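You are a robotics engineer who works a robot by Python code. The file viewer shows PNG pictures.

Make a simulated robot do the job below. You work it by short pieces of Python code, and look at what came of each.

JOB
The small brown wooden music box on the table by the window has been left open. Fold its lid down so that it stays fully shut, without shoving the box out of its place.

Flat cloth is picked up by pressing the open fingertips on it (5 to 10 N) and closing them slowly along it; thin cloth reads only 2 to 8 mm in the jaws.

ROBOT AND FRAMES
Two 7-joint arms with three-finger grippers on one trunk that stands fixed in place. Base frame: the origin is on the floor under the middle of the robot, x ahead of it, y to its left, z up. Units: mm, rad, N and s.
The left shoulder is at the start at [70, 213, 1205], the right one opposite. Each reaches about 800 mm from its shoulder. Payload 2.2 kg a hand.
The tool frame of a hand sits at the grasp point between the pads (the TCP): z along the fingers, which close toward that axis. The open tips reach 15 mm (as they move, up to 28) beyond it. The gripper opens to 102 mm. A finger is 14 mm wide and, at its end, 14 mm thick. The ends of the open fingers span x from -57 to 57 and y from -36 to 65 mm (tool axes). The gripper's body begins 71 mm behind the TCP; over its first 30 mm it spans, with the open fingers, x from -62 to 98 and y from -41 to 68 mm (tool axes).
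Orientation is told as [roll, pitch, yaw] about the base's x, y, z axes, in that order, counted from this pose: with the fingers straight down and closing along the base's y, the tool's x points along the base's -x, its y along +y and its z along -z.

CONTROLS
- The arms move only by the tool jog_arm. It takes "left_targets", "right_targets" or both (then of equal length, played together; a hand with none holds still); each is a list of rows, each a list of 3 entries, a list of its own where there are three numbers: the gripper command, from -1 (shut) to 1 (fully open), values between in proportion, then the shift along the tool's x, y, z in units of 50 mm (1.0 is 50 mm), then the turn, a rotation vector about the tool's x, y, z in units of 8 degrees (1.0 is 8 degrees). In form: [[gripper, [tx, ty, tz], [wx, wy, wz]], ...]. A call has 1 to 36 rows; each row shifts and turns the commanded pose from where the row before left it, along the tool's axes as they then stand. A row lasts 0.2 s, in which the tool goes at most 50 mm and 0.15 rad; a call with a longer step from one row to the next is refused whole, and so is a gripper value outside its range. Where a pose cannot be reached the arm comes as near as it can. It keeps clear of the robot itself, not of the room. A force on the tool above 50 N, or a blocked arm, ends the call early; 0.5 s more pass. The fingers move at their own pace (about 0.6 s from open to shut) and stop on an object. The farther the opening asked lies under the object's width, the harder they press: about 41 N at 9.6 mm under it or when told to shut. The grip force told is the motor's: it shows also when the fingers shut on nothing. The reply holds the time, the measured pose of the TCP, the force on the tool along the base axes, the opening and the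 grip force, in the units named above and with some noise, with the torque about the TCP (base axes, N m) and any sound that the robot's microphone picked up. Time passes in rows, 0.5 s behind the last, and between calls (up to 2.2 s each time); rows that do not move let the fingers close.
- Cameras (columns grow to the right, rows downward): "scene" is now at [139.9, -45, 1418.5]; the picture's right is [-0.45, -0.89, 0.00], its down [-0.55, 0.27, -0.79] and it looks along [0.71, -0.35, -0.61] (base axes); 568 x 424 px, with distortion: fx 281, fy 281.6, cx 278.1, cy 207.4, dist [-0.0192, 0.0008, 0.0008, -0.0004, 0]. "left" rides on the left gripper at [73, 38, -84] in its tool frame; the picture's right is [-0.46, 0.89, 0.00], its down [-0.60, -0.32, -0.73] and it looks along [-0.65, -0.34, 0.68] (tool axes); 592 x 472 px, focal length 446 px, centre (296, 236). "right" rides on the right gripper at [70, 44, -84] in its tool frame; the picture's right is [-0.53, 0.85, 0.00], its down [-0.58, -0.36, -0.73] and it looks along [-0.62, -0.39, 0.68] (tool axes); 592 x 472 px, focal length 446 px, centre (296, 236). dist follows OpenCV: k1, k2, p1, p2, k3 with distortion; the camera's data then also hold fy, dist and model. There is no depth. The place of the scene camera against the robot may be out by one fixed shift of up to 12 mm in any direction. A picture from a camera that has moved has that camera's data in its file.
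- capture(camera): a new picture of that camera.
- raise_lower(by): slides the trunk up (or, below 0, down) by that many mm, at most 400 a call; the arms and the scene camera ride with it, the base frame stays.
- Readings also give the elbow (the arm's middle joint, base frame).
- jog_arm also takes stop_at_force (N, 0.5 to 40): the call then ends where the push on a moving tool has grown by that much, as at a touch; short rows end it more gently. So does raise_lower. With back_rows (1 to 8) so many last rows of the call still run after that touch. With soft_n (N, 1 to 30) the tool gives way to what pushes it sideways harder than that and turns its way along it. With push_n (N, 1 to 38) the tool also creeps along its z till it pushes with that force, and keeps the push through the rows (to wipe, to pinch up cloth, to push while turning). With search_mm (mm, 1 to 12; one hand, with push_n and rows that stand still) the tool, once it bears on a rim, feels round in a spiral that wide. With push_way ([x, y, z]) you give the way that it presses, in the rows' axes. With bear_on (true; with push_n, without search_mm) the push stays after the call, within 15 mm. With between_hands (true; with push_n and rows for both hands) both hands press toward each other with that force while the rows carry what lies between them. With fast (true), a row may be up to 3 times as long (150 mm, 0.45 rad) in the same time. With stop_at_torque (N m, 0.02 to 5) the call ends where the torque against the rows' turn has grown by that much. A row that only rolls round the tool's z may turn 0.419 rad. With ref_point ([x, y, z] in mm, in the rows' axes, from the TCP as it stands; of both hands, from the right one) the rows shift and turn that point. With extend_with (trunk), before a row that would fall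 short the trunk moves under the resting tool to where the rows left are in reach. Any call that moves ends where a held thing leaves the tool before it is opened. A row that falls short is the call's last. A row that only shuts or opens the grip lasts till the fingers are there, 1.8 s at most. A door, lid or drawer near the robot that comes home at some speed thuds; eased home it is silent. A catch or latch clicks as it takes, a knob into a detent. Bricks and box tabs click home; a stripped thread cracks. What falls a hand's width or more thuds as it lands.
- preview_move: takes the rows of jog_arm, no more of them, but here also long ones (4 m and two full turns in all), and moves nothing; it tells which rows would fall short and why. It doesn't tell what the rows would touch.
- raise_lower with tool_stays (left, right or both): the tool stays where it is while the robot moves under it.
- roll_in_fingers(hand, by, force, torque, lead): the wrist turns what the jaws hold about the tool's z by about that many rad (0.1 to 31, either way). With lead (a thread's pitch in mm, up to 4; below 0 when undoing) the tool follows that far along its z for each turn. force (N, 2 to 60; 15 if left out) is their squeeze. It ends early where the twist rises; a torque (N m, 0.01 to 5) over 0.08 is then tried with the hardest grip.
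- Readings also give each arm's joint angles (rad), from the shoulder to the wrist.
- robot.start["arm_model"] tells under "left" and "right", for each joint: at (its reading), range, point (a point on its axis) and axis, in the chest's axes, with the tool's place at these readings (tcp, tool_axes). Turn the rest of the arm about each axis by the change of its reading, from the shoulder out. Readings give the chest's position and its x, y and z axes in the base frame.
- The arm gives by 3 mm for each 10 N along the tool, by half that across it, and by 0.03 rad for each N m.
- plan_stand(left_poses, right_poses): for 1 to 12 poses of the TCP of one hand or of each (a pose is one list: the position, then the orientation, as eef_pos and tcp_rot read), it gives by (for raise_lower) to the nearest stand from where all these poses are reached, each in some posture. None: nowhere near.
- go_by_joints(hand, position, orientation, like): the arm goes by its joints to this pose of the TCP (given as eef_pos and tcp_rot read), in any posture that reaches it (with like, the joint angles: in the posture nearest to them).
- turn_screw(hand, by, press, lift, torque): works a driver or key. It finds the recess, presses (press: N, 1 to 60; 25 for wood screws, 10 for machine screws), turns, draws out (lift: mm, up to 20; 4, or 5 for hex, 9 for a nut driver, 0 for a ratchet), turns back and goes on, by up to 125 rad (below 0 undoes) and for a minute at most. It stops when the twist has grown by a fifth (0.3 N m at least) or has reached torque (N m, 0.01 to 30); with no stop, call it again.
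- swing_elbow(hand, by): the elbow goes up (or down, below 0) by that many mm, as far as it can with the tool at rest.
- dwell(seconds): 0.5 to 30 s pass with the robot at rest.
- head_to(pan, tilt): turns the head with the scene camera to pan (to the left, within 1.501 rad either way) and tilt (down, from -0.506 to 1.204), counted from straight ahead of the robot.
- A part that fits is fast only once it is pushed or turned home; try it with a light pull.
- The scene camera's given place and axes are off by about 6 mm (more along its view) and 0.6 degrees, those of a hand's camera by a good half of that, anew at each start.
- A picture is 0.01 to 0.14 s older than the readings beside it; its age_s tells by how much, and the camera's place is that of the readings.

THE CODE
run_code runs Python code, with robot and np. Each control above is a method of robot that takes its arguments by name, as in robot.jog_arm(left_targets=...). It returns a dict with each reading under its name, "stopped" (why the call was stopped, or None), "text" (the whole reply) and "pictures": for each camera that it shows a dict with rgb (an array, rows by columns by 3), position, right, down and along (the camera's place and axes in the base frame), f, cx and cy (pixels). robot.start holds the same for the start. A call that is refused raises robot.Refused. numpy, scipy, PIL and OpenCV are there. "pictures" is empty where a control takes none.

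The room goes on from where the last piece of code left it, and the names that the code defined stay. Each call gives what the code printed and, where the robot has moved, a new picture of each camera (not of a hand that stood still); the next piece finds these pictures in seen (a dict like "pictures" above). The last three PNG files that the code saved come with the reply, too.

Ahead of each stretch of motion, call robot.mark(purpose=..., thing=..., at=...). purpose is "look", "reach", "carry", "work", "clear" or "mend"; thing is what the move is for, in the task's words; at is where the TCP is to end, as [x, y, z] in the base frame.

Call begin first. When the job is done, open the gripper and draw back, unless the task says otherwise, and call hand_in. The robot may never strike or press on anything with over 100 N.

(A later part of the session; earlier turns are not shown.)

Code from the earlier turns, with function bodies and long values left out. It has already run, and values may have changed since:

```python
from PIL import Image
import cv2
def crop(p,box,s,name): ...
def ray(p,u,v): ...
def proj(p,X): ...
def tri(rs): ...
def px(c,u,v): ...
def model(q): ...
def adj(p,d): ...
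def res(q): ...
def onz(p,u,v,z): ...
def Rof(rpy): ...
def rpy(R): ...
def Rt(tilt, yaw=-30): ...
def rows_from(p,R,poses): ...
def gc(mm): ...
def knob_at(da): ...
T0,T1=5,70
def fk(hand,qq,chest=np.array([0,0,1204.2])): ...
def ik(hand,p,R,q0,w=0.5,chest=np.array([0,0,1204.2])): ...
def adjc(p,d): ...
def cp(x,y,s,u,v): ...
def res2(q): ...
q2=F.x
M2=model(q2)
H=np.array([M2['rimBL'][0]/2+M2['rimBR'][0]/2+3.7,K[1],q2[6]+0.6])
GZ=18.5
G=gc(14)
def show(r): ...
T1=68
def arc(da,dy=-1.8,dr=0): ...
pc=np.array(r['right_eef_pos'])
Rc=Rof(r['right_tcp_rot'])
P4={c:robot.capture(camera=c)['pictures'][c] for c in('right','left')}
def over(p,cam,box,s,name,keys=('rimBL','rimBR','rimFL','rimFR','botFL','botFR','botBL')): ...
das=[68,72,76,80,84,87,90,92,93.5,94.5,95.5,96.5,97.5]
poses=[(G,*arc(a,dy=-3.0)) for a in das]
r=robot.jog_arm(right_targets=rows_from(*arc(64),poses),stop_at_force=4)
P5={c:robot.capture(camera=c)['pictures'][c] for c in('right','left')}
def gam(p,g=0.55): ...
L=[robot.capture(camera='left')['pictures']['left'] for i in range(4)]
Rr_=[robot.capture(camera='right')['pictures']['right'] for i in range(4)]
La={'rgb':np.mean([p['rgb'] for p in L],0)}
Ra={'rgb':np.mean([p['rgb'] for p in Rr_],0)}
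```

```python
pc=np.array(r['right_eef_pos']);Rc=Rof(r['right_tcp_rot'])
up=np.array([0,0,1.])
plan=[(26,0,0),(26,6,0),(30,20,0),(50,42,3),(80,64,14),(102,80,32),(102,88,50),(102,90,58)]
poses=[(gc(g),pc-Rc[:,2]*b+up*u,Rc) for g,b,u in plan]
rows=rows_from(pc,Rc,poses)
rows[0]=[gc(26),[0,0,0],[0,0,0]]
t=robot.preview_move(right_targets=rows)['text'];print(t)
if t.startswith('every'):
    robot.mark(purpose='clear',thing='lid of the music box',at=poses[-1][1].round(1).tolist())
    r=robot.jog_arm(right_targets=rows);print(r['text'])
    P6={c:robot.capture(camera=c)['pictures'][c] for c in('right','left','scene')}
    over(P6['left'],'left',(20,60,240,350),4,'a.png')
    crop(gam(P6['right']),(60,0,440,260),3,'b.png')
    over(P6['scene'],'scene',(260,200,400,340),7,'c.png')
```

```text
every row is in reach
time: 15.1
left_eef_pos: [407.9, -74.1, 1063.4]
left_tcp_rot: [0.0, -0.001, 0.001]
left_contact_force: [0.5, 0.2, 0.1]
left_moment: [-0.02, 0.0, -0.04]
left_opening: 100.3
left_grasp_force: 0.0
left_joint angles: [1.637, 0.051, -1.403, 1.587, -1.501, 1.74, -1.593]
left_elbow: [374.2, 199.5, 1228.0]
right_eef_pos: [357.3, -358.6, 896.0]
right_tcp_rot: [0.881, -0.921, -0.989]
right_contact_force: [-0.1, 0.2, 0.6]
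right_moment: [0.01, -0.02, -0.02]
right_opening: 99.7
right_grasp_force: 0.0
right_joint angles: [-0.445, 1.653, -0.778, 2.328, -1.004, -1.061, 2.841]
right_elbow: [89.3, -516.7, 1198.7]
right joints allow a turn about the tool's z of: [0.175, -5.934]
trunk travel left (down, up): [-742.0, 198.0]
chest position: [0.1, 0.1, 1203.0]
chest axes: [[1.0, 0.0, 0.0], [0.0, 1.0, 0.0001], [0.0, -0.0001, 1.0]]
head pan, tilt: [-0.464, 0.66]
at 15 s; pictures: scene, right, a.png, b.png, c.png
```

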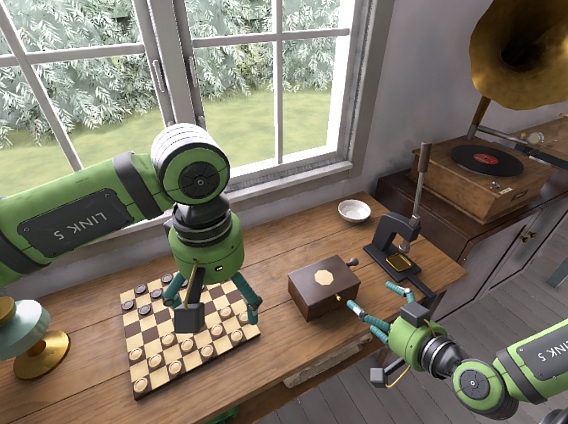

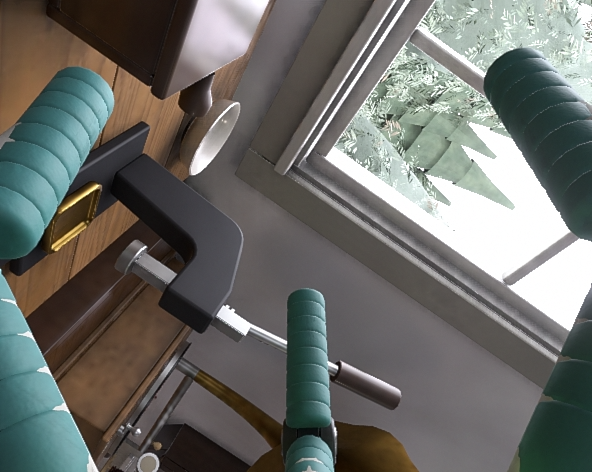

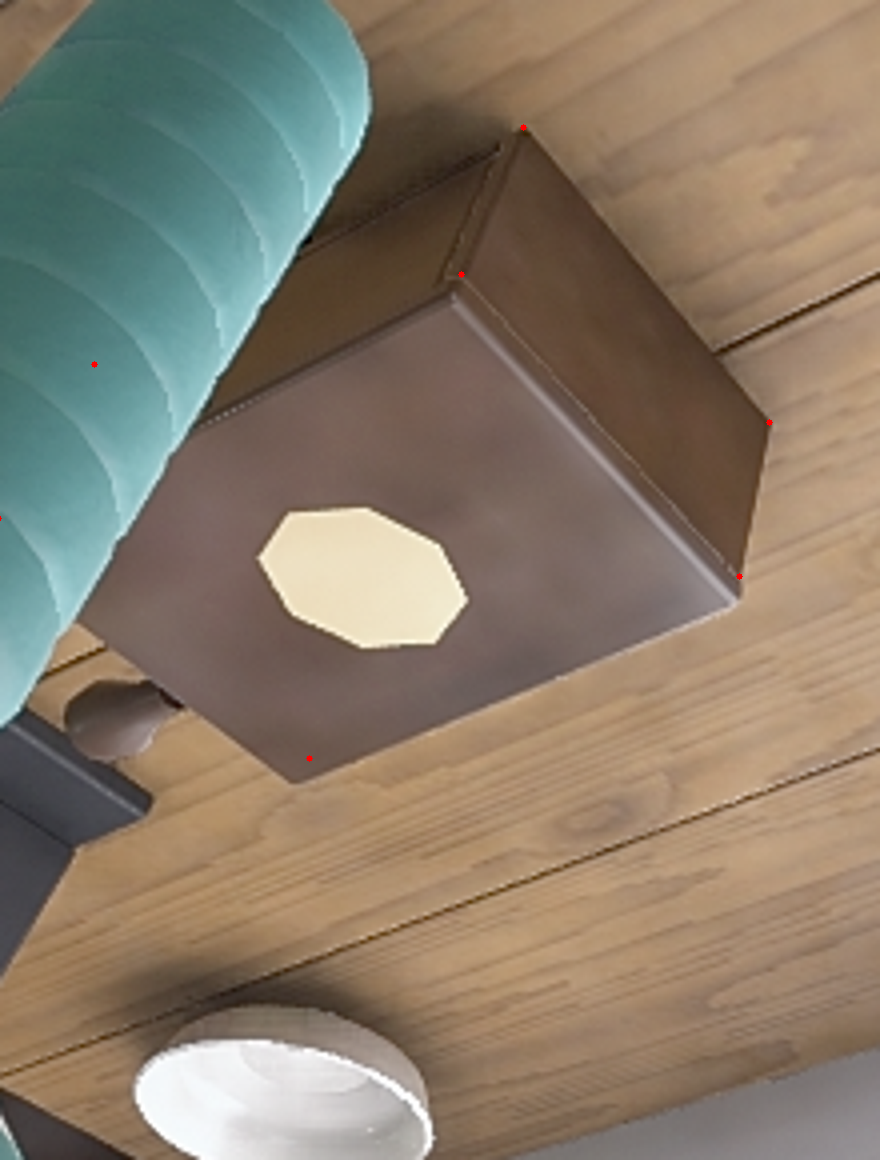

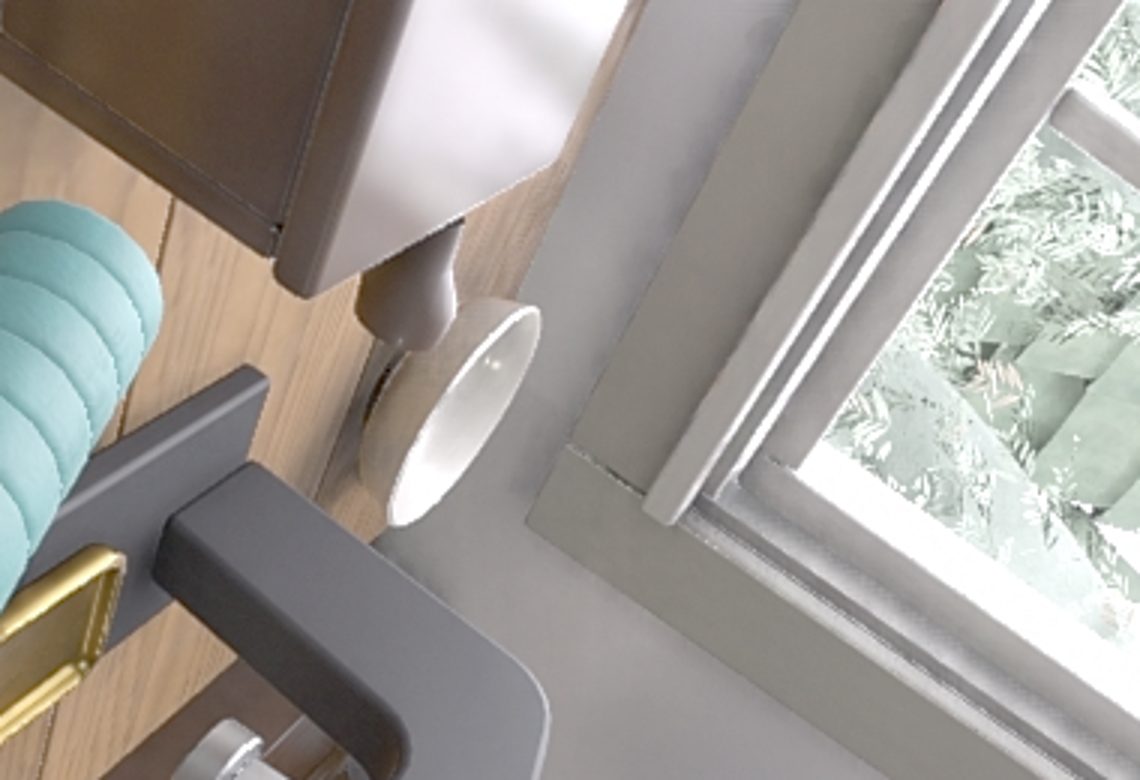

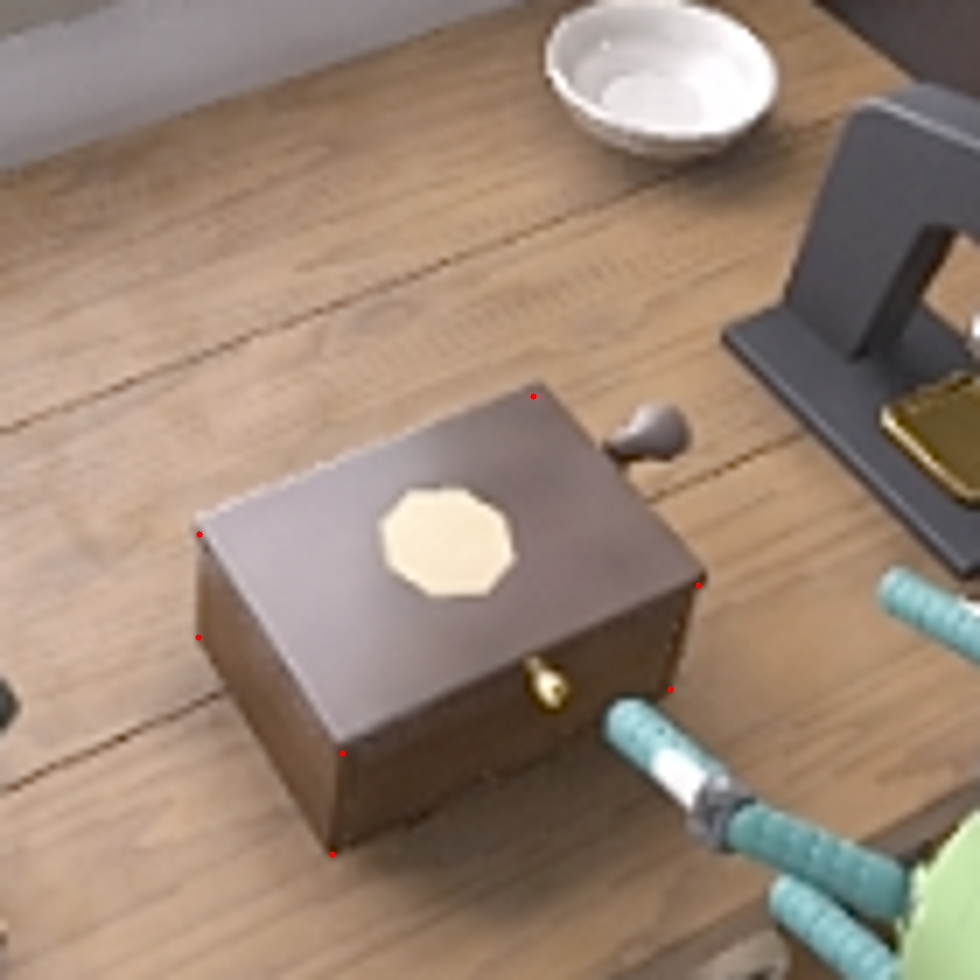

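Request:
hand_in()

```text
Handed in.
```

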